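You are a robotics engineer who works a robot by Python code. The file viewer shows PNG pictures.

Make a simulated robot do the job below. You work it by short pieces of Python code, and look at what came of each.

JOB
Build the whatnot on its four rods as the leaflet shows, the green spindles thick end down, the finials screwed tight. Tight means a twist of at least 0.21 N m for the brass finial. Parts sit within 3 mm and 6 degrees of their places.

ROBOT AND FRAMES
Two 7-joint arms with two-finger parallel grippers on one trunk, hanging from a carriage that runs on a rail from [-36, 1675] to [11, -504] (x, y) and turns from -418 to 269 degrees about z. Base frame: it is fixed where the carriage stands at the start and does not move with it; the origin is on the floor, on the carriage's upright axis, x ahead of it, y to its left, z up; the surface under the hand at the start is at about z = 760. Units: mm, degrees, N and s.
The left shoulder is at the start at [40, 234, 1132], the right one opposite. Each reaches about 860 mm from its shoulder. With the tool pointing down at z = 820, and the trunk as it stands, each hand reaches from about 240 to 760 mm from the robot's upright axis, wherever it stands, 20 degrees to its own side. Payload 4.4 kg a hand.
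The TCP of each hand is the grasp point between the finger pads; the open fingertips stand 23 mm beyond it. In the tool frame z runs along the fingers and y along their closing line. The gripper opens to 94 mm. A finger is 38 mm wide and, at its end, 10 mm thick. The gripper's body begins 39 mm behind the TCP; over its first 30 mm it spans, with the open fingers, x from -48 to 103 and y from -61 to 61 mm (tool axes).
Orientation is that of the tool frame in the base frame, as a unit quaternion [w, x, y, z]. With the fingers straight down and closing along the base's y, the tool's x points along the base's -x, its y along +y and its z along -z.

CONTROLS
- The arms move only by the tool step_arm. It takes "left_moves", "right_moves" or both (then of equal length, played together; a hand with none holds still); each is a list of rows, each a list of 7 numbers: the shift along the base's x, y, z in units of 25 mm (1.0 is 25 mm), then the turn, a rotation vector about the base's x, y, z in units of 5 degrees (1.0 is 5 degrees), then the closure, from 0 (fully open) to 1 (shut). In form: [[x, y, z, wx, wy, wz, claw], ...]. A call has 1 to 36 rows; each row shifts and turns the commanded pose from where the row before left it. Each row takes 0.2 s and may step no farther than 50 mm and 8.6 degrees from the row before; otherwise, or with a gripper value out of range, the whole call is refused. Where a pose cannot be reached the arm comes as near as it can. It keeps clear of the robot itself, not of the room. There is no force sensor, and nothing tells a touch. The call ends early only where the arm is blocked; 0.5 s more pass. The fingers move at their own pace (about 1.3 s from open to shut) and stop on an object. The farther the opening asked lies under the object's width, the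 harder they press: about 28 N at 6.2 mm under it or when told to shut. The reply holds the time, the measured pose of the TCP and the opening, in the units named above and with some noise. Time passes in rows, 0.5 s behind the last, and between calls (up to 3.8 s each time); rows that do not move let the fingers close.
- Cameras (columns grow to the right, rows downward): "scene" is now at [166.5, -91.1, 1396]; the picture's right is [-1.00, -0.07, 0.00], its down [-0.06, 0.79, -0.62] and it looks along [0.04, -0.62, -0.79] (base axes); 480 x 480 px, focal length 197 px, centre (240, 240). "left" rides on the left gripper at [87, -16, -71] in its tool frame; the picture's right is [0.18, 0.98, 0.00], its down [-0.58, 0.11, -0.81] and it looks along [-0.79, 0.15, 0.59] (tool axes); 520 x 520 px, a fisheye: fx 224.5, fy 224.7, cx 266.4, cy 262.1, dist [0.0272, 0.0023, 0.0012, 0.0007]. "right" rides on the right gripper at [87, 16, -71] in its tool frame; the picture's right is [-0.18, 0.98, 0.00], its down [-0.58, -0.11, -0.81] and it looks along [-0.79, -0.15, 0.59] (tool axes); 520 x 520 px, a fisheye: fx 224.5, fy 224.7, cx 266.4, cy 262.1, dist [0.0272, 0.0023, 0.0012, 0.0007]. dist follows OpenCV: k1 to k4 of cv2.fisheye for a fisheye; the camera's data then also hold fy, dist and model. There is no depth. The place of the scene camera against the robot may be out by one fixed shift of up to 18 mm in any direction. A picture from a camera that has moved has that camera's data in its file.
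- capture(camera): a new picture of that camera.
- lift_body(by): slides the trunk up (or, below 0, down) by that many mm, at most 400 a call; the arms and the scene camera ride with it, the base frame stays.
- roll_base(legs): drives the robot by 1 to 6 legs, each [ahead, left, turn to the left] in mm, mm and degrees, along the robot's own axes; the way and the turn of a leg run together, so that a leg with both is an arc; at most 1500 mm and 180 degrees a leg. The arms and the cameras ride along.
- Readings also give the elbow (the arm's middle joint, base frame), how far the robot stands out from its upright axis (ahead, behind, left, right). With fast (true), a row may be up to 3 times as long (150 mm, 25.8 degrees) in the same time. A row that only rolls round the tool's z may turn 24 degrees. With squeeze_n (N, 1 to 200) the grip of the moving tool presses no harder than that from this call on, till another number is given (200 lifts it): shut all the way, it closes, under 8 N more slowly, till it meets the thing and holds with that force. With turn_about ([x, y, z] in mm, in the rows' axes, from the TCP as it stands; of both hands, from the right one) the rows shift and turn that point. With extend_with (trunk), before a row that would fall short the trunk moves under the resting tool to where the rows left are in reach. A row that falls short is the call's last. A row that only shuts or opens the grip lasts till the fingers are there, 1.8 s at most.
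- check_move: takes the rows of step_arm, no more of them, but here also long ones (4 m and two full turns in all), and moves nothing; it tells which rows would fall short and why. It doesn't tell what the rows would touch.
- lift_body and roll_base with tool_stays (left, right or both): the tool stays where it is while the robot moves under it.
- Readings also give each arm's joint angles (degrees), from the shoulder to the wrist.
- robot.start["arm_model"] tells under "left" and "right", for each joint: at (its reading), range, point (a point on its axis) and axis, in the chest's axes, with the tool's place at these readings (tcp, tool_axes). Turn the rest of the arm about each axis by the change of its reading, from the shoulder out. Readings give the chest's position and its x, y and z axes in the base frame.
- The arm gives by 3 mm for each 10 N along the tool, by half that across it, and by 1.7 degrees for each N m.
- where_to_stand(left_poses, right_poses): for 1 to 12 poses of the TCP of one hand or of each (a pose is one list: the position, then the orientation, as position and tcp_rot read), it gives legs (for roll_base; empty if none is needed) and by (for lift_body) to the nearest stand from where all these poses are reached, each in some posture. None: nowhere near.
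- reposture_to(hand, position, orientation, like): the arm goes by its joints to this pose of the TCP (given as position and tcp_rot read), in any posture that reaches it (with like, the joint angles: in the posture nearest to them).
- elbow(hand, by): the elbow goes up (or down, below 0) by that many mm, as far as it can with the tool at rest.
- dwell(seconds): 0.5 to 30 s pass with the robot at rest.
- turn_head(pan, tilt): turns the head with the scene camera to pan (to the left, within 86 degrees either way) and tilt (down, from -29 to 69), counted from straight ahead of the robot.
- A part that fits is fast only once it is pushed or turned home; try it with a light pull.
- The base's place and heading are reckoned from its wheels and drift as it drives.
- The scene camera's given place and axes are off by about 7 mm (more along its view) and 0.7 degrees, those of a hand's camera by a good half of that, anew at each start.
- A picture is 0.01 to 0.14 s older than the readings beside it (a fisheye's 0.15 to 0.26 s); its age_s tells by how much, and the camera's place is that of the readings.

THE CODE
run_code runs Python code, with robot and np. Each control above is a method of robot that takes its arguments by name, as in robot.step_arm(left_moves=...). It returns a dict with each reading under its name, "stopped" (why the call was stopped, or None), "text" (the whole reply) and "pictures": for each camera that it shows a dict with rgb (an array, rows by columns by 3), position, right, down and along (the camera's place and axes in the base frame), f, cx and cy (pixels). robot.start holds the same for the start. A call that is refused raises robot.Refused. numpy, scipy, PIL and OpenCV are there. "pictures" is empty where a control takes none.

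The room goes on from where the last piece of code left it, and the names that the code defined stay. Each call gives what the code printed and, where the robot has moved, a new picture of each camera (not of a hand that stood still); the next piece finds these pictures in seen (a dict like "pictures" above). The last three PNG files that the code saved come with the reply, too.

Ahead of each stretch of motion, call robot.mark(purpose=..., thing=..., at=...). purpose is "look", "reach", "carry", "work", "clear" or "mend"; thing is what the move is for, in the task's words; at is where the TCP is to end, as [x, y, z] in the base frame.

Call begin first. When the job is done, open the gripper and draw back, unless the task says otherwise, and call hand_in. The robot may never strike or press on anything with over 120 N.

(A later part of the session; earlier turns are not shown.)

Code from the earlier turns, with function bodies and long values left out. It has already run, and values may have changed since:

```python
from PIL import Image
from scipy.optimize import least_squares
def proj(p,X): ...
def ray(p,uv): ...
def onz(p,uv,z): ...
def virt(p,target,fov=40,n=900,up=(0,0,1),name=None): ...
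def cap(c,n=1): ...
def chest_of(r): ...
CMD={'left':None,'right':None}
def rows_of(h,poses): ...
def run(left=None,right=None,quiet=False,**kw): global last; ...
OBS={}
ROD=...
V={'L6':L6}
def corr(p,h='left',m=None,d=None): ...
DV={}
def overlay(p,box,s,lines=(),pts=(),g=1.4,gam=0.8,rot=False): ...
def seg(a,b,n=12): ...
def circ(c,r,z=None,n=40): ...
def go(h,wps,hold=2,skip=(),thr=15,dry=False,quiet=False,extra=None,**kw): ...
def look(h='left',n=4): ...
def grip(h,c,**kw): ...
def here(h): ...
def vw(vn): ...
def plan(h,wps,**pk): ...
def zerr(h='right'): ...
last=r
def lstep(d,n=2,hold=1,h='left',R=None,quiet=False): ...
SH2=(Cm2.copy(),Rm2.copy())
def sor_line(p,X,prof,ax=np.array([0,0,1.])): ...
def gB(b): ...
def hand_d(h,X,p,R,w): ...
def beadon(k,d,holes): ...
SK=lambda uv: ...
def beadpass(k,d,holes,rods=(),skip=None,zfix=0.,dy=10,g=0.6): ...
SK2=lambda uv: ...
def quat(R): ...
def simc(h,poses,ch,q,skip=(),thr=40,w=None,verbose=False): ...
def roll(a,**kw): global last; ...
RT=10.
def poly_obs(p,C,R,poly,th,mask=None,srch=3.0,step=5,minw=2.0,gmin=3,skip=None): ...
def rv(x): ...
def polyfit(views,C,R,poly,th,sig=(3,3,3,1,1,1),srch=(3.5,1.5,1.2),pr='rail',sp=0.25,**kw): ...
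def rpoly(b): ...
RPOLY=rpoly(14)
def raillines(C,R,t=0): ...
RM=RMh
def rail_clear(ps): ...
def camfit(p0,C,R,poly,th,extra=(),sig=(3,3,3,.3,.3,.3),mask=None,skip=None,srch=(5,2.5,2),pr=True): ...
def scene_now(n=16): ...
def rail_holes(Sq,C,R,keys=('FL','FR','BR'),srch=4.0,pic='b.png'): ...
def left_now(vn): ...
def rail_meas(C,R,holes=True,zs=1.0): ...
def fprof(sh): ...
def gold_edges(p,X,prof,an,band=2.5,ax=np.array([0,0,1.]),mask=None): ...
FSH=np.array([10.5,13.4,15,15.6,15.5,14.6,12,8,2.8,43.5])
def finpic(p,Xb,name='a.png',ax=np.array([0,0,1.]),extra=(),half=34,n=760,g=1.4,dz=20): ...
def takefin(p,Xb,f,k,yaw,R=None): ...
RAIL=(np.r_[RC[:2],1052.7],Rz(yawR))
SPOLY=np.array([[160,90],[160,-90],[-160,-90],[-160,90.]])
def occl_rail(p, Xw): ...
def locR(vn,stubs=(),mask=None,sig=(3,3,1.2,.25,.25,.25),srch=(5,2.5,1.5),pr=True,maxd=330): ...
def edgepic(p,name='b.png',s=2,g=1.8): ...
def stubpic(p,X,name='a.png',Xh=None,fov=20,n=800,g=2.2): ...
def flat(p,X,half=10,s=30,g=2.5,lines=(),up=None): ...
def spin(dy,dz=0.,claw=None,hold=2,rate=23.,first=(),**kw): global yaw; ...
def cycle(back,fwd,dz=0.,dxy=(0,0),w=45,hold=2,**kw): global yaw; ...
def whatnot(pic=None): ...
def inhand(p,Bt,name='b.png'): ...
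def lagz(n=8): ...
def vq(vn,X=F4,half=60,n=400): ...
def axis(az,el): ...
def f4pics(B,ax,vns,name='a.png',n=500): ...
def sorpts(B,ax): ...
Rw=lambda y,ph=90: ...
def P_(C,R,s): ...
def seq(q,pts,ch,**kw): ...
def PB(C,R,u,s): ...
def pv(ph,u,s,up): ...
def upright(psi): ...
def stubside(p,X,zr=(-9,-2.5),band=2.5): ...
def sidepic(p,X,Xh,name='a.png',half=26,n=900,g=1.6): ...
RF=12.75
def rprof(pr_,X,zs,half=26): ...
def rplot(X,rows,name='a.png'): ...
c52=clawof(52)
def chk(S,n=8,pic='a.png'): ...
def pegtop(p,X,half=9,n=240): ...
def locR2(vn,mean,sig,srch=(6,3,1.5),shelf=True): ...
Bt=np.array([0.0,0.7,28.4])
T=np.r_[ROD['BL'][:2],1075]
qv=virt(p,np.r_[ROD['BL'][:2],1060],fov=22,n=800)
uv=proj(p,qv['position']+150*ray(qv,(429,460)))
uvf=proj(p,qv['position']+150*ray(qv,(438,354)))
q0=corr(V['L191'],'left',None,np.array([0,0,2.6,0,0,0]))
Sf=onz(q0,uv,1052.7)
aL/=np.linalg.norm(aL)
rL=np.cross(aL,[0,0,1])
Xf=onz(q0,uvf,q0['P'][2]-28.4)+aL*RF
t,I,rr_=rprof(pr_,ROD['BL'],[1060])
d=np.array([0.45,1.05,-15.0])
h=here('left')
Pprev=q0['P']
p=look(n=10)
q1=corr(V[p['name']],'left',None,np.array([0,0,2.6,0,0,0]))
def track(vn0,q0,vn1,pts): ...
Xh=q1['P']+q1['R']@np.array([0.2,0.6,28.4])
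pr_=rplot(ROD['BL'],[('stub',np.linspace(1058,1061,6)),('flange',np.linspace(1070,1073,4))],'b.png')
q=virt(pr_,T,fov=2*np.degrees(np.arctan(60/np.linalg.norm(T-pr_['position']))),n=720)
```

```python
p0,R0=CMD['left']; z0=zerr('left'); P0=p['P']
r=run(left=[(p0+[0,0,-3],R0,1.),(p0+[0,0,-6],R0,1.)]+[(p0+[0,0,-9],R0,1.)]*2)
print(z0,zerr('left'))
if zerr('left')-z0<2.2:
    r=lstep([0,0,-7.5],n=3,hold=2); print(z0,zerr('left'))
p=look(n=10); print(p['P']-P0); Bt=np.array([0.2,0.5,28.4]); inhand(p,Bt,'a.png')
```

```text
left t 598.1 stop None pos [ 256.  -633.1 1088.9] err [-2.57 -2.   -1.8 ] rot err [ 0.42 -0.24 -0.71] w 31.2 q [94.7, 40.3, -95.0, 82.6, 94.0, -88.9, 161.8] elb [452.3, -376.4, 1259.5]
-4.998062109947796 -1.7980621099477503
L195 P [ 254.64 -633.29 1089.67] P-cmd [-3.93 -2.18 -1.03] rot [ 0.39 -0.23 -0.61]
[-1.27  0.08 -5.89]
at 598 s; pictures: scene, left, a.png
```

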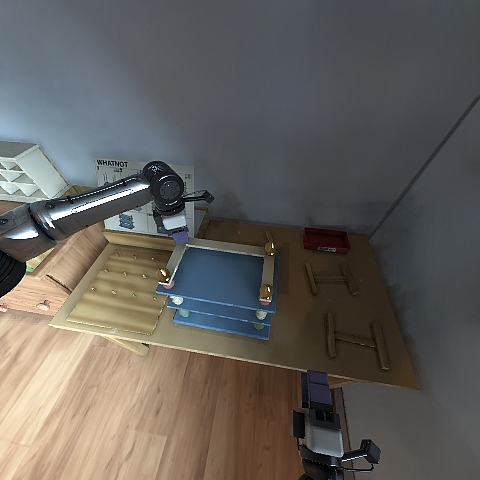

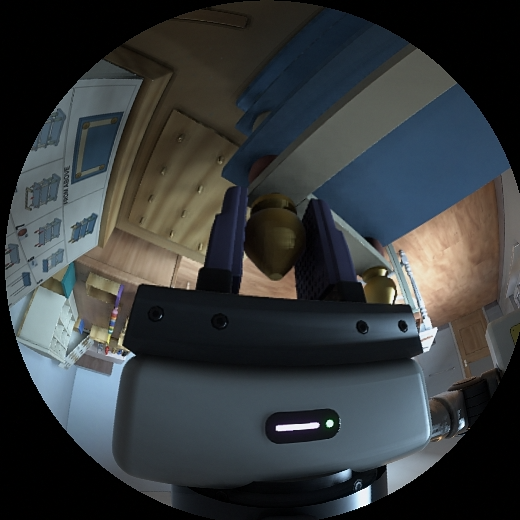

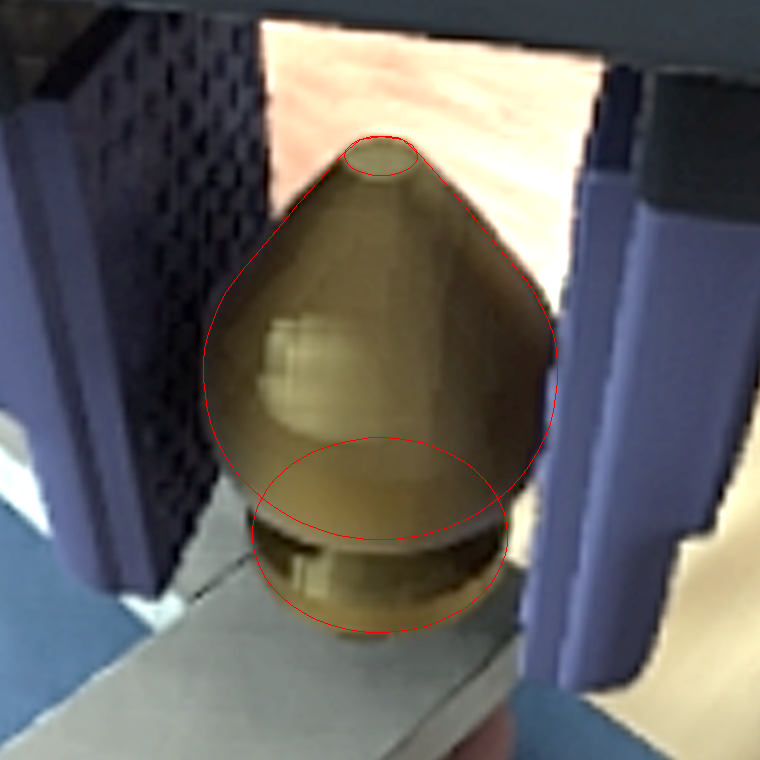

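```python
q2=corr(V[p['name']],'left',None,np.array([0,0,2.6,0,0,0]))
# differential move from the rail's edges, same model in both views
def raildiff(va,qa,vb,qb):
    A,B,N=poly_obs(qa,RAIL[0]+[Sf[0]-ROD['BL'][0],Sf[1]-ROD['BL'][1],0],RAIL[1],RPOLY,RT,mask=RM,srch=3,minw=1.5,step=3,gmin=2)
    return A,B,N
ims=[]
for q_ in (q1,q2):
    I,_,_=flat(q_,Sf-aL*12,half=26,s=14,g=1.5,lines=[circ(Sf,5),circ(q_['P']+q_['R']@Bt,RF)]); ims.append(I)
W=Image.new('RGB',(1456,728)); [W.paste(im,(728*i,0)) for i,im in enumerate(ims)]; W.save('c.png')
pr_=rplot(ROD['BL'],[('stub',np.linspace(1057,1060,6)),('flange',np.linspace(1064.5,1067.5,4)),('fingers',np.linspace(1080,1088,6))],'b.png')
a0=vw('R194'); t,I0,_=rprof(a0,ROD['BL'],np.linspace(1080,1088,6)+5.9,half=36); t,I1,_=rprof(pr_,ROD['BL'],np.linspace(1080,1088,6),half=36)
sh=np.arange(-25,26); c=[np.mean((I0[30:-30]-np.roll(I1,-k,0)[30:-30])**2) for k in sh]; print('fingers moved along r_R',sh[np.argmin(c)]*0.1)
print(q2['P']-q1['P'])
```

```text
R196 P [-127.98 -344.73  999.8 ] P-cmd [ 2.6  -5.91  0.39] rot [-0.51 -0.18  0.23]
fingers moved along r_R -0.2
[-1.27  0.08 -5.89]
at 598 s; pictures: c.png, b.png
```

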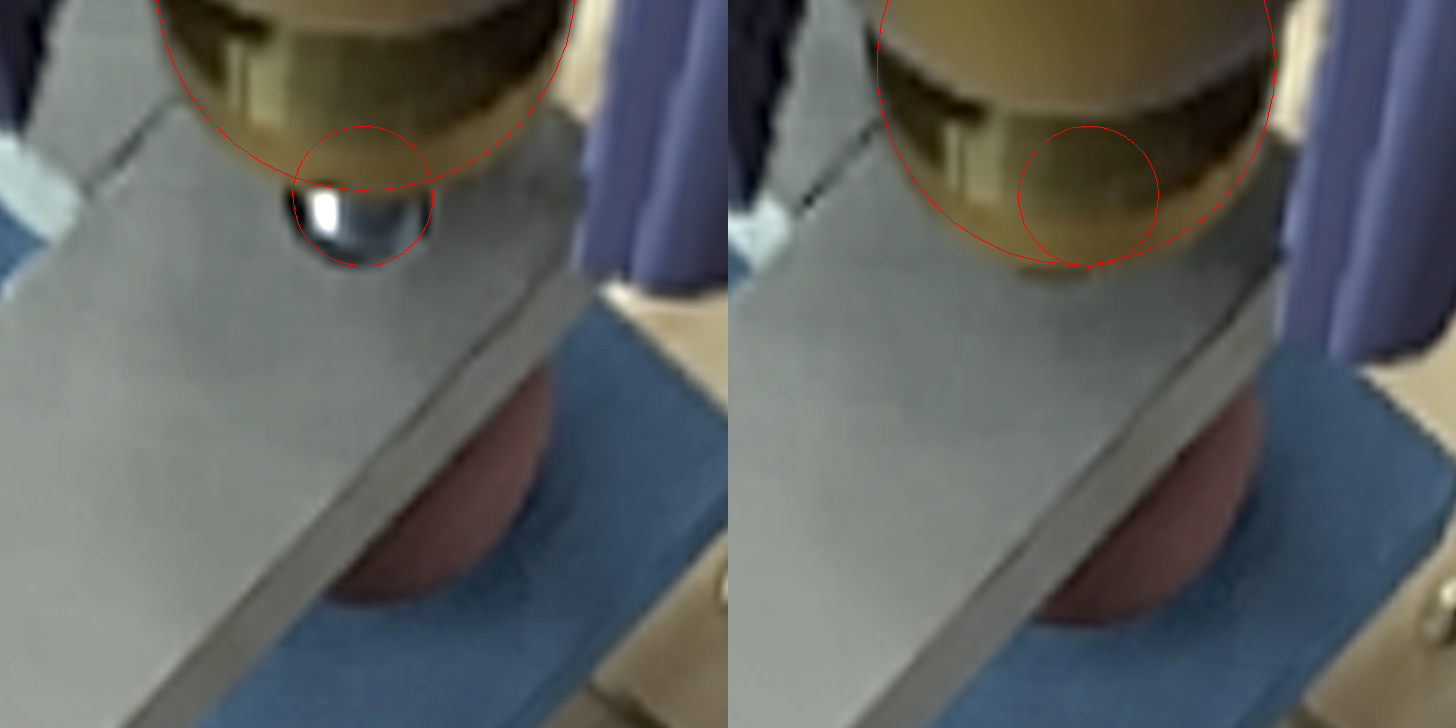

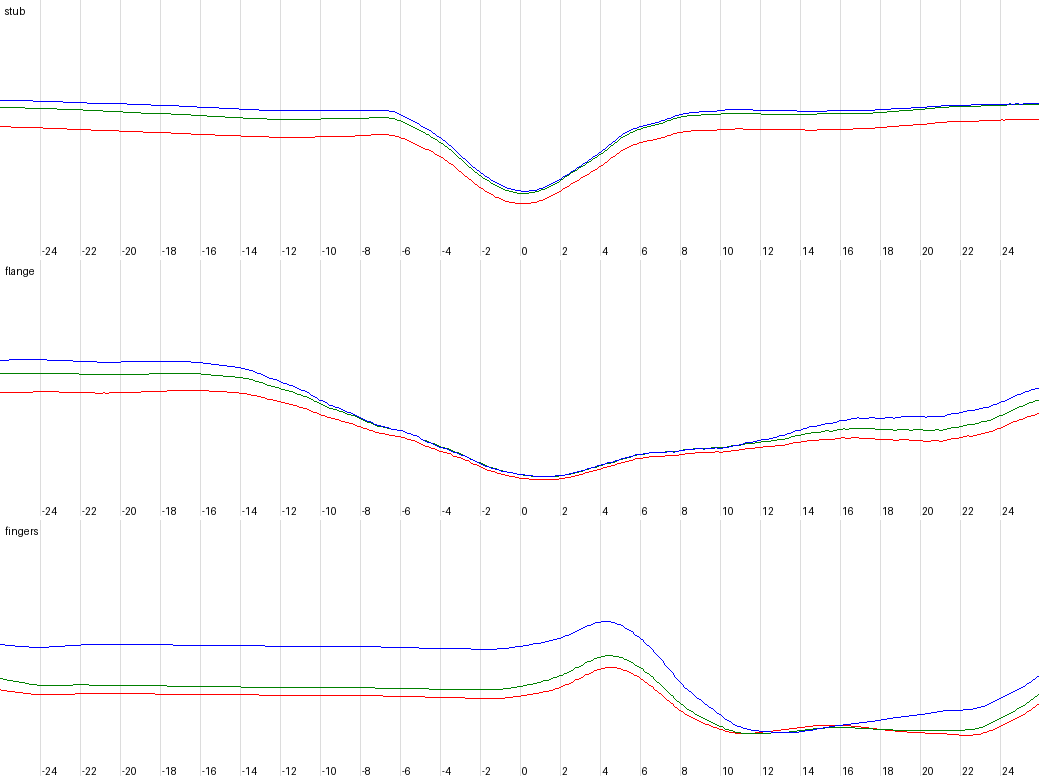

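```python
robot.mark(purpose='mend',thing='brass finial',at=(ROD['BL']+[0,0,21]).tolist())
p0,R0=CMD['left']; P0=p['P']; m=-1.1*rL
r=run(left=[(p0+m*0.3+[0,0,2.3],R0,1.),(p0+m+[0,0,2.3],R0,1.),(p0+m+[0,0,2.3],R0,1.),(p0+m+[0,0,0],R0,1.)]+[(p0+m+[0,0,-1],R0,1.)]*2)
print(z0,zerr('left'))
if zerr('left')-z0<2.2:
    r=lstep([0,0,-6.5],n=3,hold=2); print(z0,zerr('left'))
p=look(n=10); print(p['P']-P0); inhand(p,Bt,'a.png')
```

```text
left t 599.6 stop None pos [ 253.8 -633.6 1085.1] err [-4.01 -3.29 -4.6 ] rot err [ 0.34 -0.38 -0.68] w 31.2 q [94.4, 40.3, -95.2, 82.8, 93.5, -88.6, 162.0] elb [450.5, -375.0, 1255.6]
-4.998062109947796 -4.598062109947932
left t 600.6 stop None pos [ 254.9 -633.1 1083.2] err [-2.91 -2.79  0.  ] rot err [ 0.23 -0.41 -0.57] w 31.2 q [94.1, 40.4, -95.1, 83.0, 93.3, -88.3, 162.2] elb [453.3, -374.0, 1253.1]
-4.998062109947796 0.0019378900522042386
L197 P [ 256.47 -632.5  1082.78] P-cmd [-1.34 -2.19 -0.42] rot [ 0.24 -0.37 -0.47]
[ 1.83  0.78 -6.89]
at 601 s; pictures: scene, left, a.png
```

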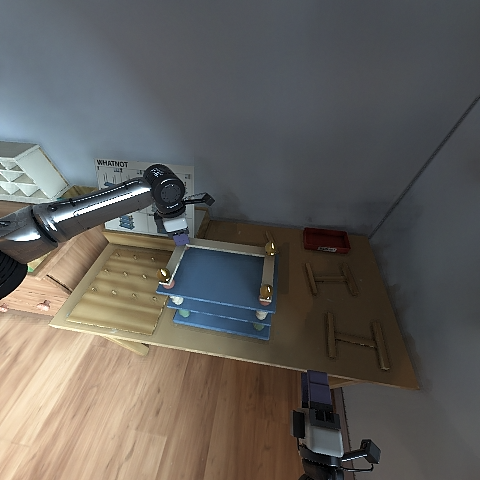

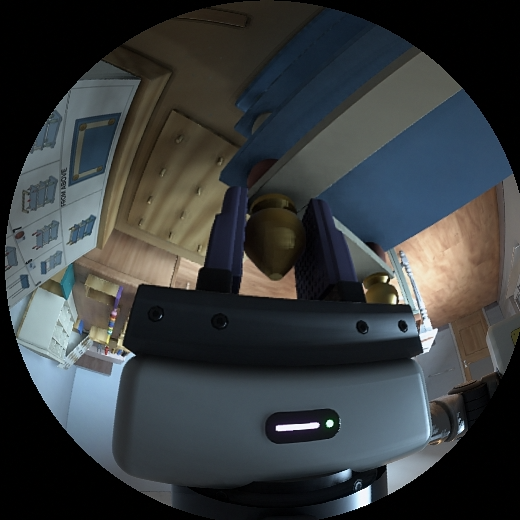

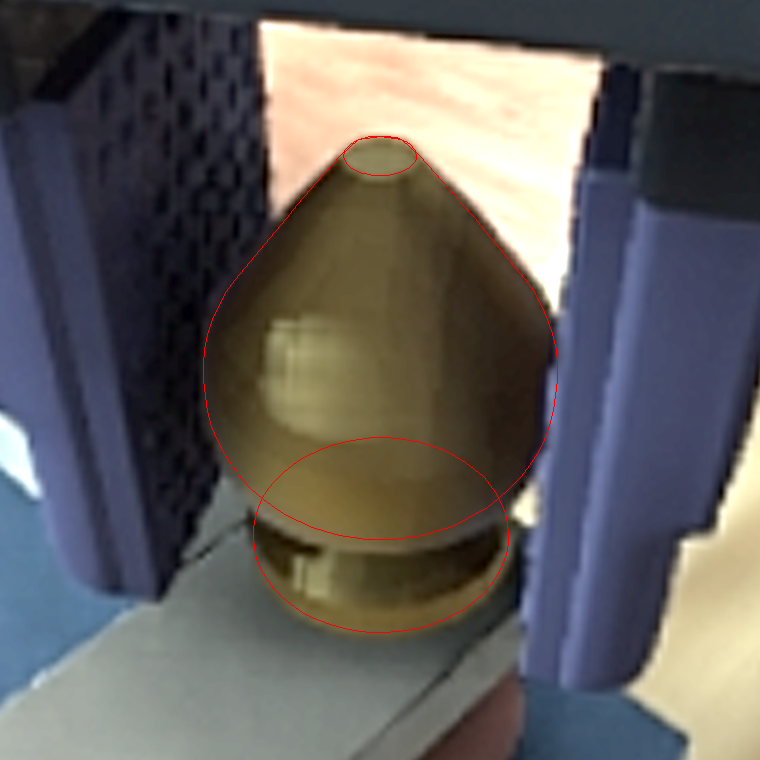

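```python
robot.mark(purpose='work',thing='brass finial',at=(ROD['BL']+[0,0,17]).tolist())
yaw=-120.
r=spin(330,hold=3,rate=23.8)
e,P=lagz(); print('lag',e,P)
p=look(n=8); inhand(p,Bt,'a.png')
```

```text
left t 604.1 stop None pos [ 254.6 -632.2 1081.5] err [-3.21 -1.89 -1.7 ] rot err [ 0.51  0.03 -0.51] w 31.2 q [92.4, 40.5, -92.3, 82.9, 92.1, -89.8, -167.7] elb [452.6, -370.3, 1247.3]
lag -0.4436595545826578 [ 255.62 -632.56 1081.68]
L198 P [ 255.62 -632.56 1081.68] P-cmd [-2.19 -2.25 -1.52] rot [ 0.43 -0.11 -0.44]
at 604 s; pictures: scene, left, a.png
```

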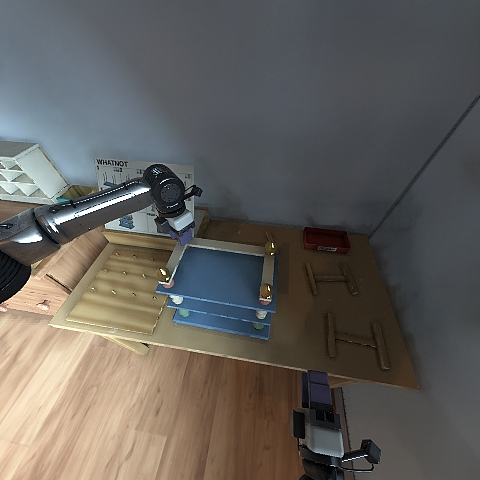

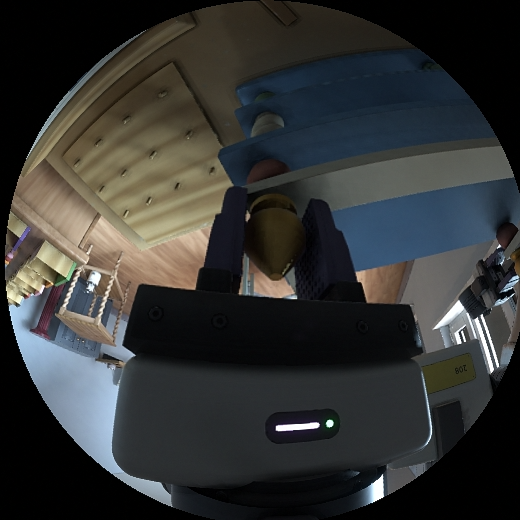

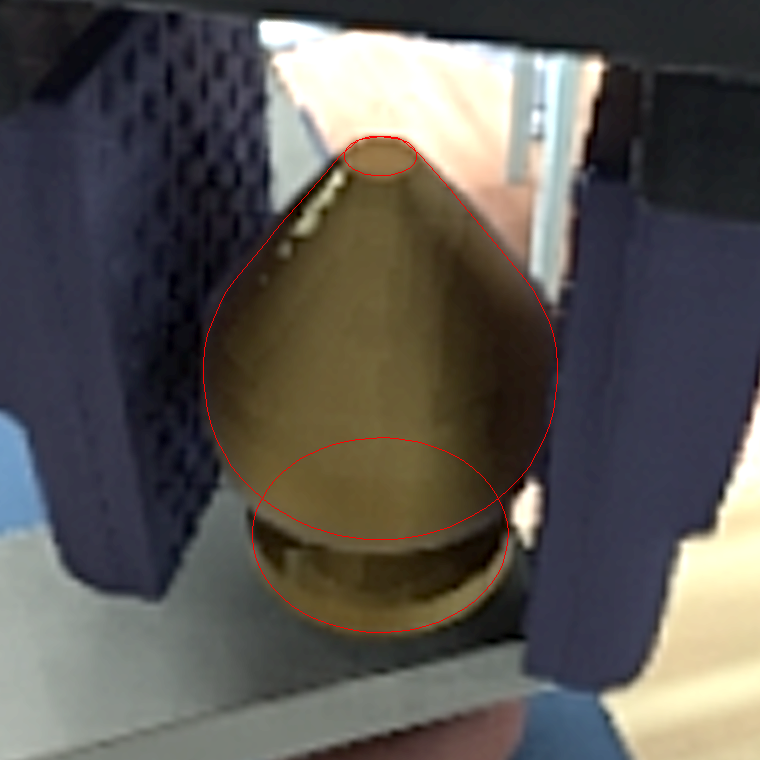

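```python
for i,dz in enumerate([3.6,-0.8,-1.0]):
    r=cycle(330,330,dz=dz,hold=3)
    e,P=lagz(); print('lag',e,P)
    if r['stopped'] or e>0.15: break
p=look(n=8); inhand(p,Bt,'a.png')
```

```text
left t 612.5 stop None pos [ 252.1 -632.  1081.4] err [-5.71 -1.69 -5.4 ] rot err [ 0.47 -0.13 -0.92] w 31.2 q [92.1, 40.4, -92.1, 82.7, 91.9, -89.8, -168.1] elb [451.7, -374.8, 1244.3]
lag -0.6272012030446205 [ 254.43 -633.59 1081.96]
left t 620.7 stop None pos [ 254.2 -631.8 1080.5] err [-3.61 -1.49 -5.5 ] rot err [ 0.53 -0.23 -0.41] w 31.2 q [92.3, 40.4, -92.4, 82.7, 92.0, -89.8, -167.7] elb [451.8, -373.8, 1246.3]
lag -0.25143626962105065 [ 254.37 -632.49 1080.77]
left t 628.9 stop None pos [ 254.9 -632.6 1078.2] err [-2.91 -2.29 -6.8 ] rot err [ 0.58 -0.32 -0.51] w 31.2 q [91.8, 40.4, -92.2, 82.7, 91.6, -89.7, -167.8] elb [449.6, -371.3, 1244.8]
lag -0.30223279981689205 [ 254.67 -633.34 1079.26]
L199 P [ 254.67 -633.34 1079.26] P-cmd [-3.15 -3.03 -5.74] rot [ 0.55 -0.31 -0.3 ]
at 629 s; pictures: scene, left, a.png
```

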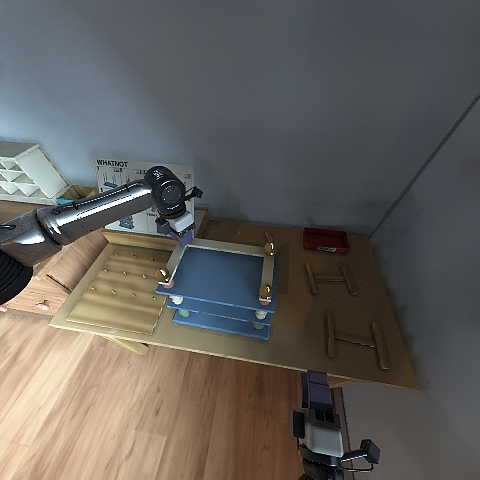

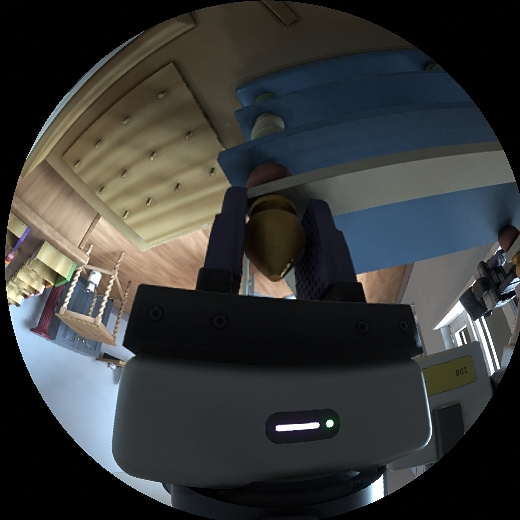

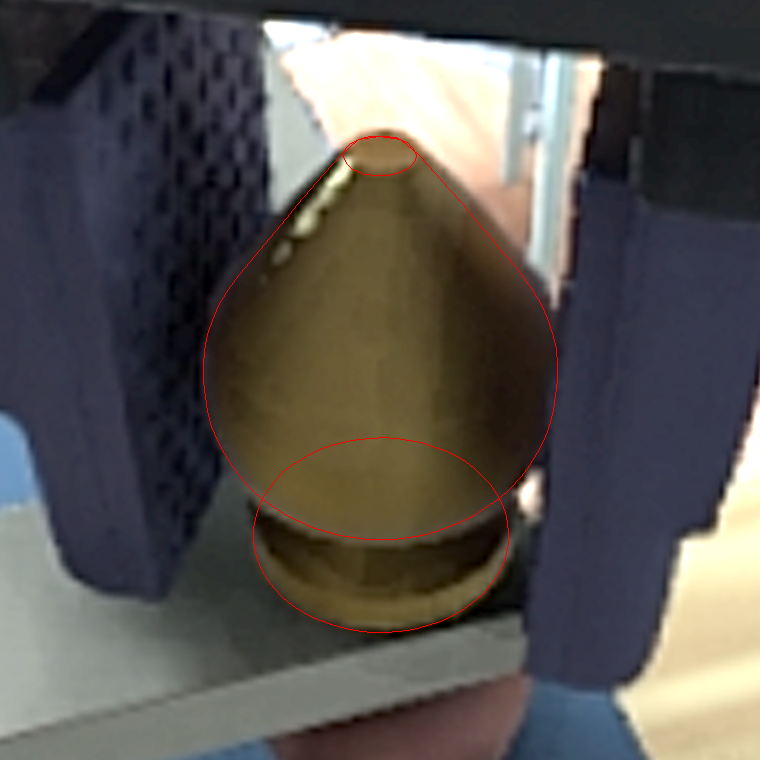

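```python
r=cycle(330,110,dz=-0.3,hold=2)
e,P=lagz(); print('lag',e,P)
for i in range(2):
    if e>0.2: break
    r=spin(110,rate=23.8,hold=2); e,P=lagz(); print('lag',e,P)
p=look(n=8); inhand(p,Bt,'a.png')
```

```text
left t 635.3 stop None pos [ 253.3 -634.1 1079.7] err [-4.51 -3.79 -5.  ] rot err [-0.65 -0.06 -0.51] w 31.2 q [93.0, 40.6, -94.0, 83.3, 92.0, -87.9, 52.5] elb [455.4, -373.6, 1250.3]
lag -0.4134933196462893 [ 254.09 -634.77 1079.27]
left t 636.9 stop None pos [ 255.4 -633.1 1080.6] err [-2.41 -2.79 -4.1 ] rot err [ 0.04  0.46 -0.1 ] w 30.9 q [92.2, 40.7, -92.8, 82.9, 92.2, -88.6, -57.5] elb [452.4, -372.7, 1244.9]
lag 0.06739881831482114 [ 254.31 -633.   1080.8 ]
left t 638.5 stop None pos [ 253.8 -631.3 1079.5] err [-4.01 -0.99 -5.2 ] rot err [ 0.53 -0.23  0.41] w 30.9 q [92.2, 40.4, -92.4, 82.7, 92.0, -89.8, -166.9] elb [451.2, -375.6, 1245.7]
lag 0.5128134451816851 [ 255.86 -631.2  1080.47]
L200 P [ 255.86 -631.2  1080.47] P-cmd [-1.95 -0.89 -4.22] rot [ 0.56 -0.3   0.51]
at 638 s; pictures: scene, a.png
```

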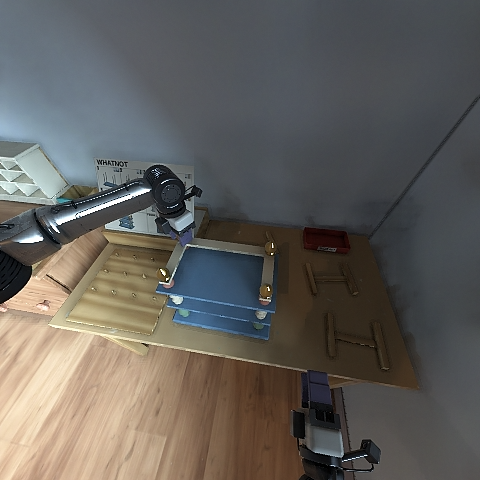

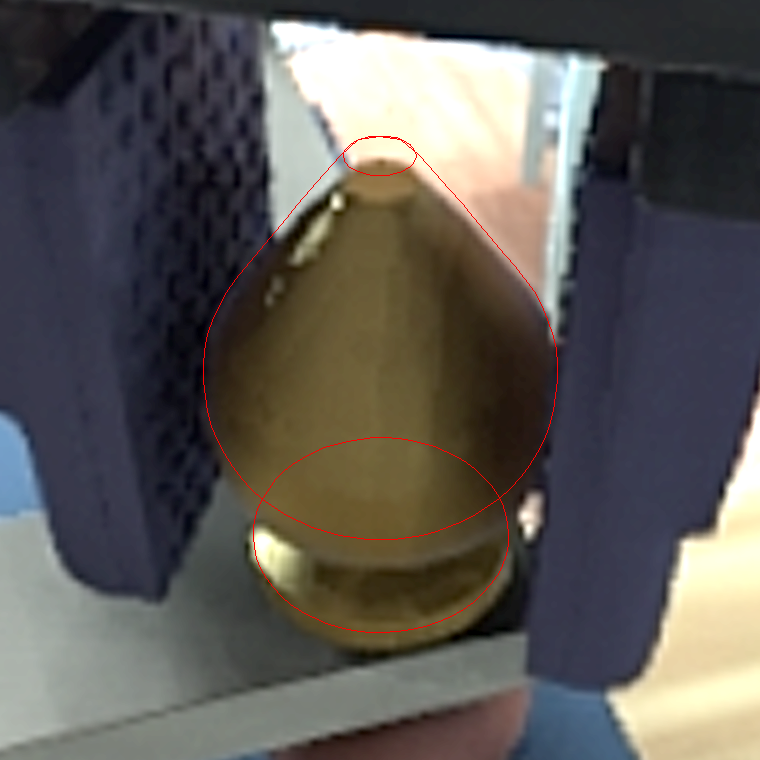

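```python
OBS['finBL']=sorpts(np.r_[ROD['BL'][:2],1052.7],np.array([0,0,1.]))
h0=here('left'); yaw0=yaw; print(yaw0)
wG=[(h0+[0,0,50],Rw(yaw0-15),c52,25),(np.array([335,-590,1145]),Rw(yaw0-70),None),(np.array([390,-510,1130]),Rw(90,72),None),(np.array([395,-420,1090]),Rw(55,38),0.0)]
ps=plan('left',wG,step=40,rstep=14); ps+=[ps[-1]]*3
simc('left',[(a-[4,4,1],b,c) for a,b,c in ps],chest_of(last),np.array(last['left_joint angles']),skip=('table',),thr=50)
t=robot.check_move(left_moves=rows_of('left',ps))['text']; print(len(ps),t)
```

```text
210.0
rows 18 ik err 0.0 q end [ 85.  98. -94. 124. 122. -40. -48.] min [  85.   40.  -94.   82.   93.  -95. -164.] max [ 99.  98. -89. 124. 122. -40. -47.] elbow [ 609.  -48. 1234.] close: [((-6.4, 0), ('finger', 'finBL')), ((7.5, 0), ('finger', 'rodBL')), ((19.5, 0), ('finger', 'railT')), ((29.5, 0), ('finger', 'bBL')), ((38.3, 0), ('body', 'finBL'))]
18 every row is in reach
at 638 s; pictures: scene
```

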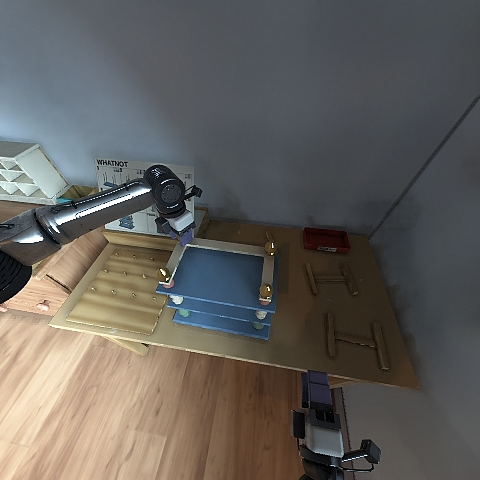

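```python
robot.mark(purpose='clear',thing='whatnot',at=[395,-420,1090])
grip('left',c52)
ps=plan('left',wG,step=40,rstep=14); ps+=[ps[-1]]*3
r=run(left=ps,fast=True)
p=look(n=12); p=locR(p['name'],sig=(8,8,3,.2,.2,.6),maxd=600,srch=(8,4,2,1.5))
T=np.array([123,-575,930.]); q=virt(p,T,fov=75,n=1000); overlay(q,(0,0,1000,1000),1,[],g=1.5).save('a.png')
ims=[]
for k in ['FL','BL','FR','BR']:
    ims.append(finpic(p,np.r_[ROD[k][:2],1052.7],None,half=48,n=500,g=1.5,dz=2))
W=Image.new('RGB',(1000,1000)); [W.paste(im,(500*(i%2),500*(i//2))) for i,im in enumerate(ims)]; W.save('b.png')
pr_=look('right',n=16); q=virt(pr_,np.array([20,-570,930.]),fov=75,n=1000); overlay(q,(0,0,1000,1000),1,[],g=1.4).save('c.png')
```

```text
left t 639.2 stop None pos [ 252.6 -632.5 1079.8] err [-5.21 -2.19 -4.9 ] rot err [ 0.53 -0.22 -0.16] w 52.1 q [92.2, 40.3, -92.4, 82.7, 92.0, -89.8, -167.4] elb [451.2, -375.6, 1245.7]
left t 642.9 stop None pos [ 390.8 -422.6 1086.8] err [-3.1 -2.3 -3.8] rot err [-0.23 -0.07  0.08] w 94.2 q [81.4, 98.2, -91.3, 123.8, 122.6, -38.8, -49.2] elb [611.0, -48.0, 1237.6]
L201 P [ 390.46 -422.38 1087.75] P-cmd [-3.44 -2.08 -2.85] rot [-0.21  0.1   0.03]
L201 d [-5.07 -2.68 -1.07  0.3   0.29  1.19] n 58 173 med px 0.27 P [ 385.38 -425.05 1086.68]
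R202 P [-128.12 -344.01 1001.41] P-cmd [ 2.46 -5.19  2.  ] rot [-0.46 -0.17  0.2 ]
at 643 s; pictures: scene, left, a.png, b.png, c.png
```

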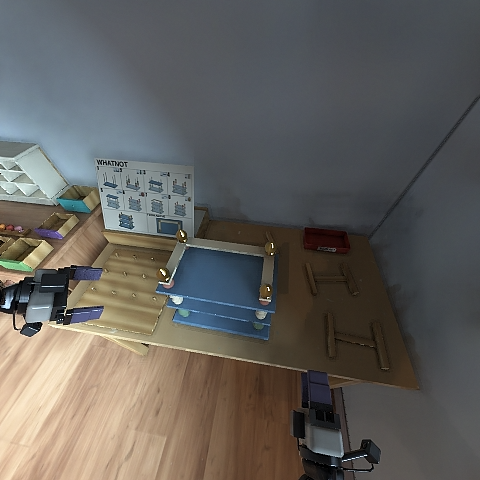

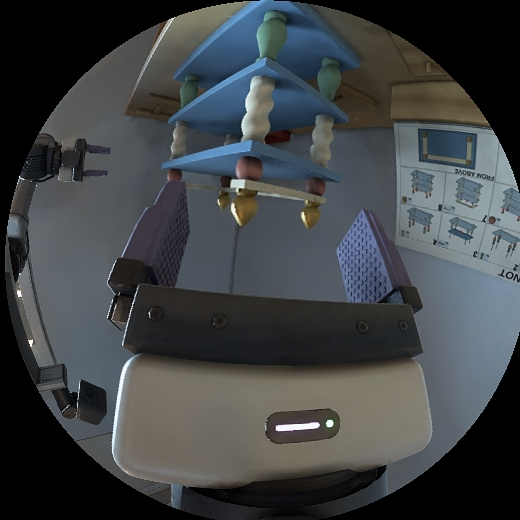

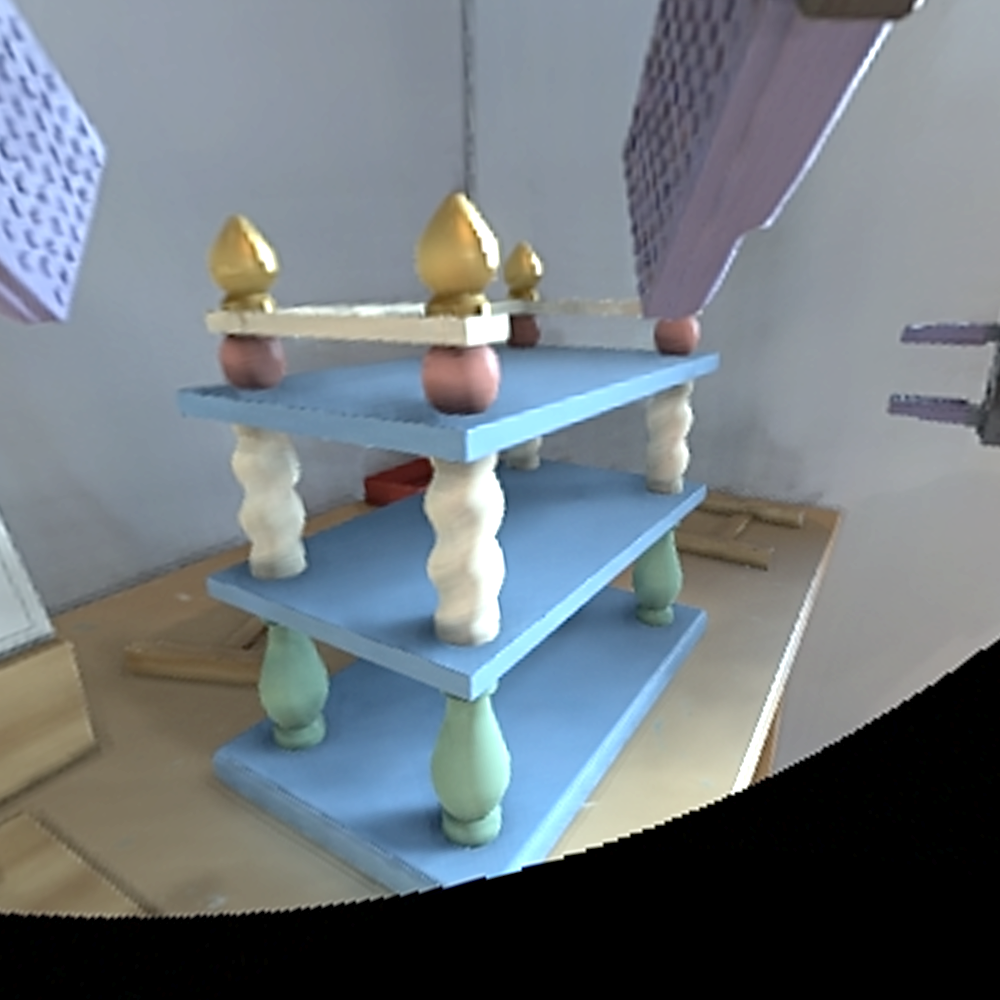

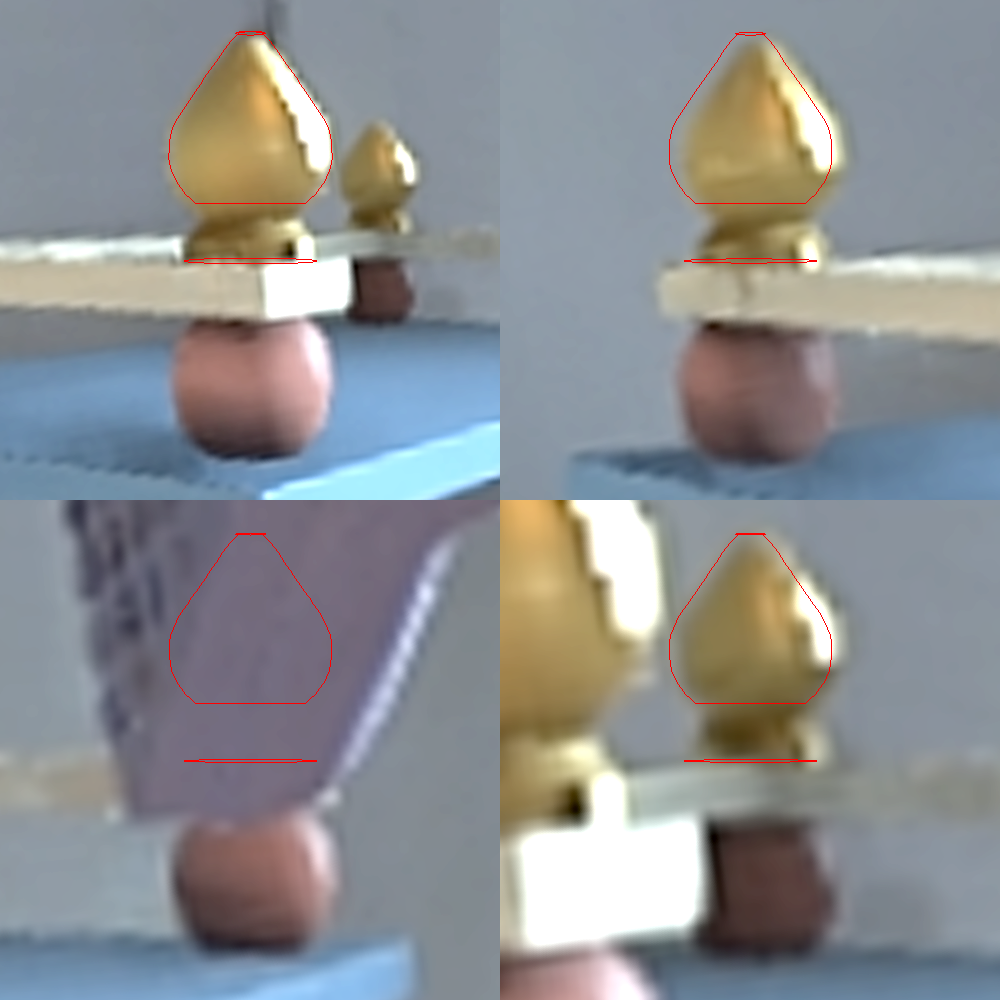

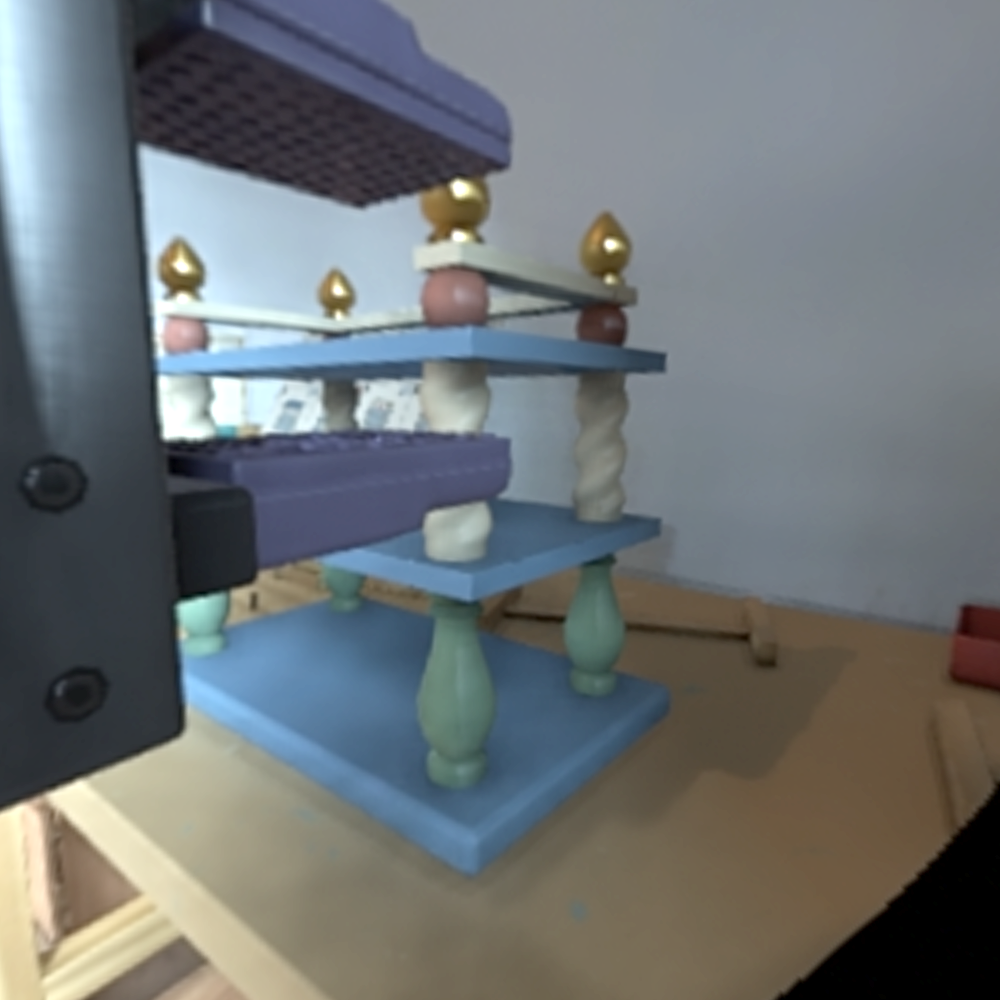

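```python
ims=[]
for k in ['FR','BR','FL','BL']:
    X=np.r_[ROD[k][:2],1052.7]; T=X+[0,0,2]; q=virt(pr_,T,fov=2*np.degrees(np.arctan(48/np.linalg.norm(T-pr_['position']))),n=500); C,R=RAIL
    L=[seg(C+R@np.r_[RPOLY[i],z],C+R@np.r_[RPOLY[(i+1)%8],z]) for z in(0,) for i in range(8)]
    ims.append(overlay(q,(0,0,500,500),1,L+[sor_line(q,X+[0,0,20],fprof(FSH)),circ(X+[0,0,4],RF)],g=1.4))
W=Image.new('RGB',(1000,1000)); [W.paste(im,(500*(i%2),500*(i//2))) for i,im in enumerate(ims)]; W.save('b.png')
q0=vw('L177'); q0=vw('L191'); T=np.array([480,-860,950.]); q=virt(q0,T,fov=80,n=1100); overlay(q,(0,0,1100,1100),1,[],g=1.3).save('a.png')
sc=cap('scene',12); Image.fromarray(np.asarray(sc['rgb']).astype('u1')).crop((40,140,420,400)).resize((1330,910),Image.LANCZOS).save('c.png')
print(last['text'])
```

```text
time_s: 642.9
left_position: [390.8, -422.6, 1086.8]
left_tcp_rot: [0.134, 0.857, 0.27, -0.418]
left_gripper_width: 94.2
left_joint angles: [81.4, 98.2, -91.3, 123.8, 122.6, -38.8, -49.2]
left_elbow: [611.0, -48.0, 1237.6]
right_position: [-126.8, -345.5, 998.7]
right_tcp_rot: [-0.01, 0.01, -0.704, 0.71]
right_gripper_width: 41.9
right_joint angles: [9.8, 39.0, -72.3, 143.1, -66.0, -80.1, -17.0]
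right_elbow: [-446.2, -123.1, 928.9]
left joints allow a turn about the tool's z of: [120.0, -220.0]
trunk travel left (down, up): [-372.0, 398.0]
robot x, y, heading: [0.3, -19.8, -90.4]
stands out: [458.0, 94.0, 676.0, 521.0]
chest position: [-0.4, -24.8, 1234.1]
chest axes: [[-0.0074, -1.0, -0.0001], [1.0, -0.0074, 0.0], [0.0, -0.0001, 1.0]]
head pan, tilt: [10.0, 50.1]
at 643 s; pictures: b.png, a.png, c.png
```

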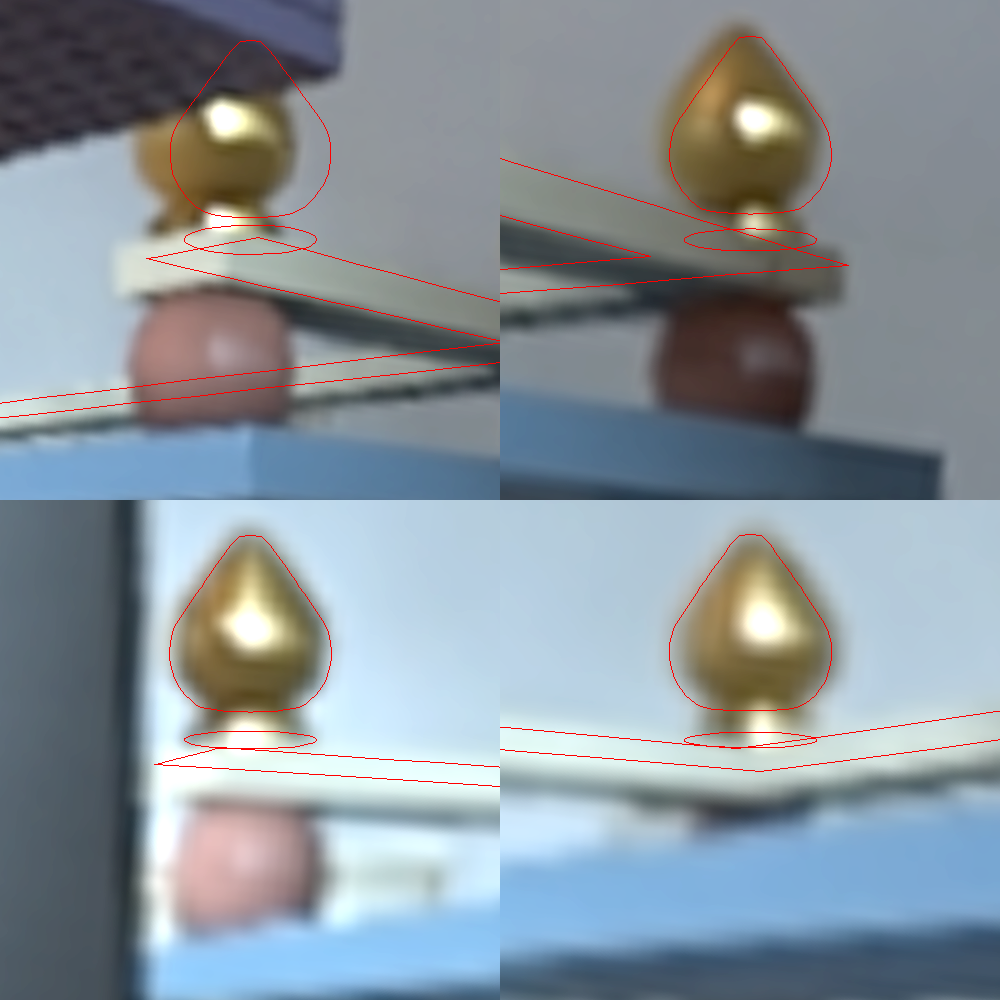

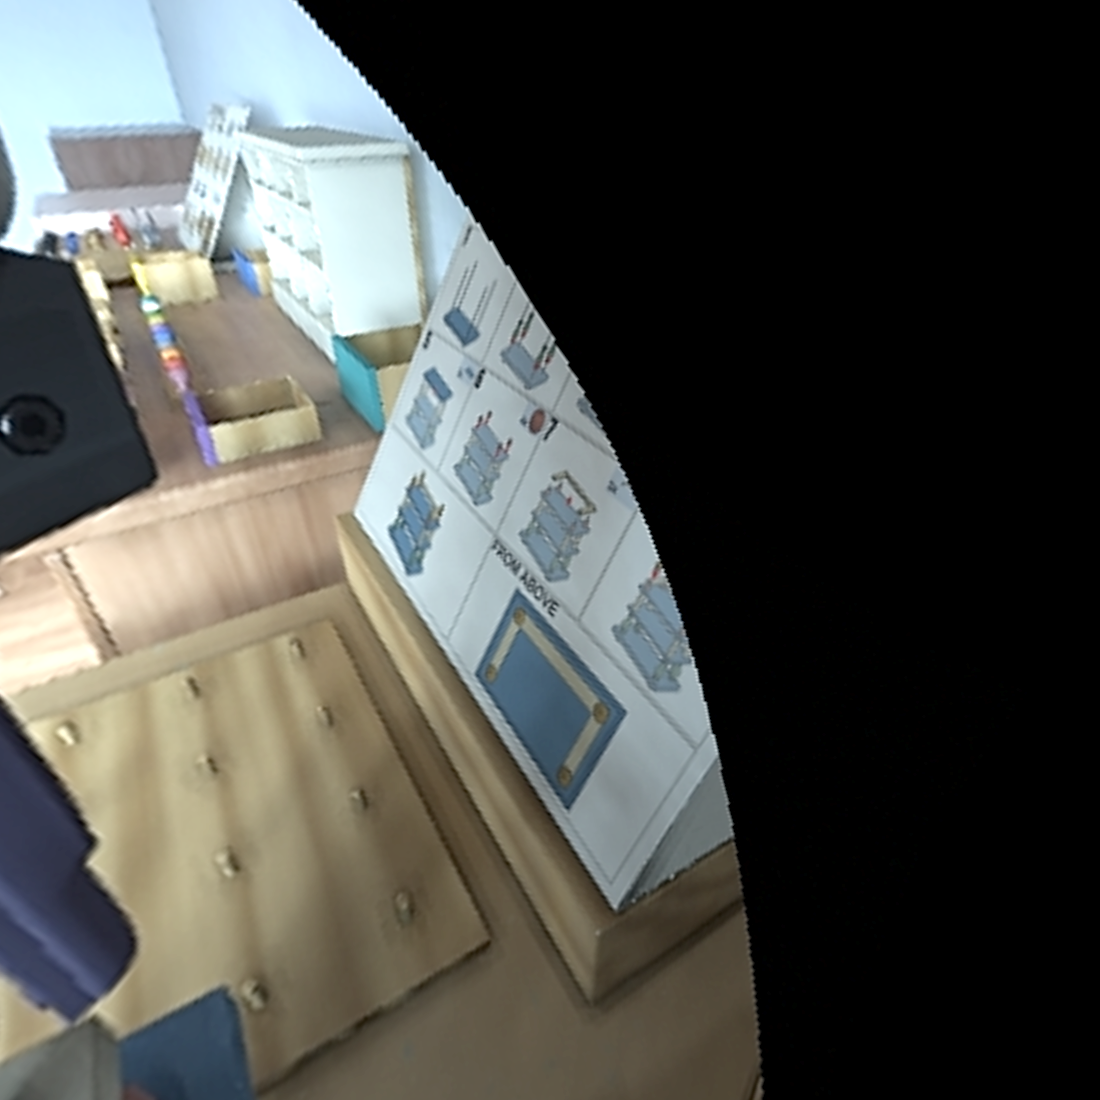

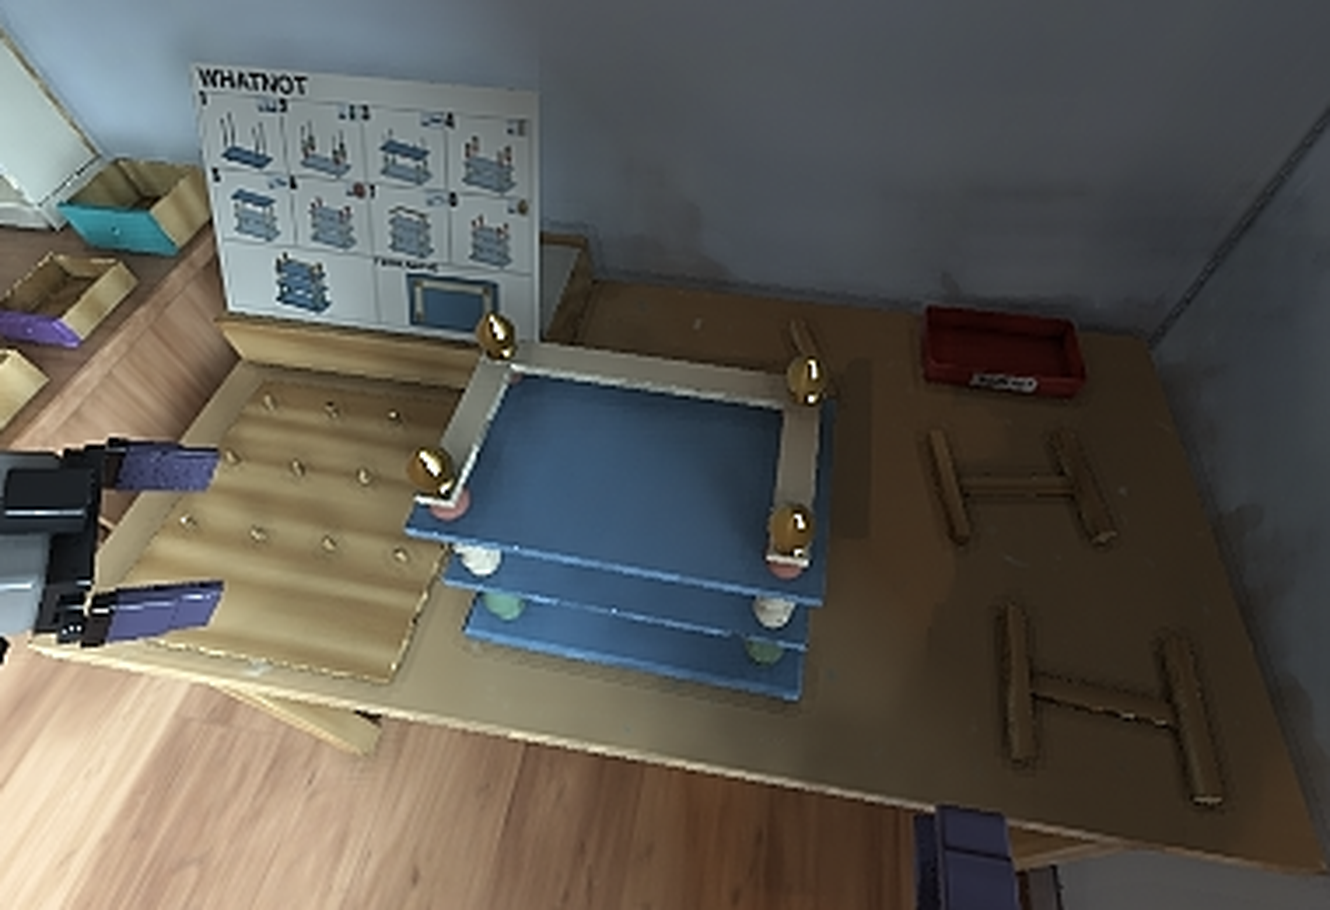

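Request:
hand_in()

```text
Handed in.
```

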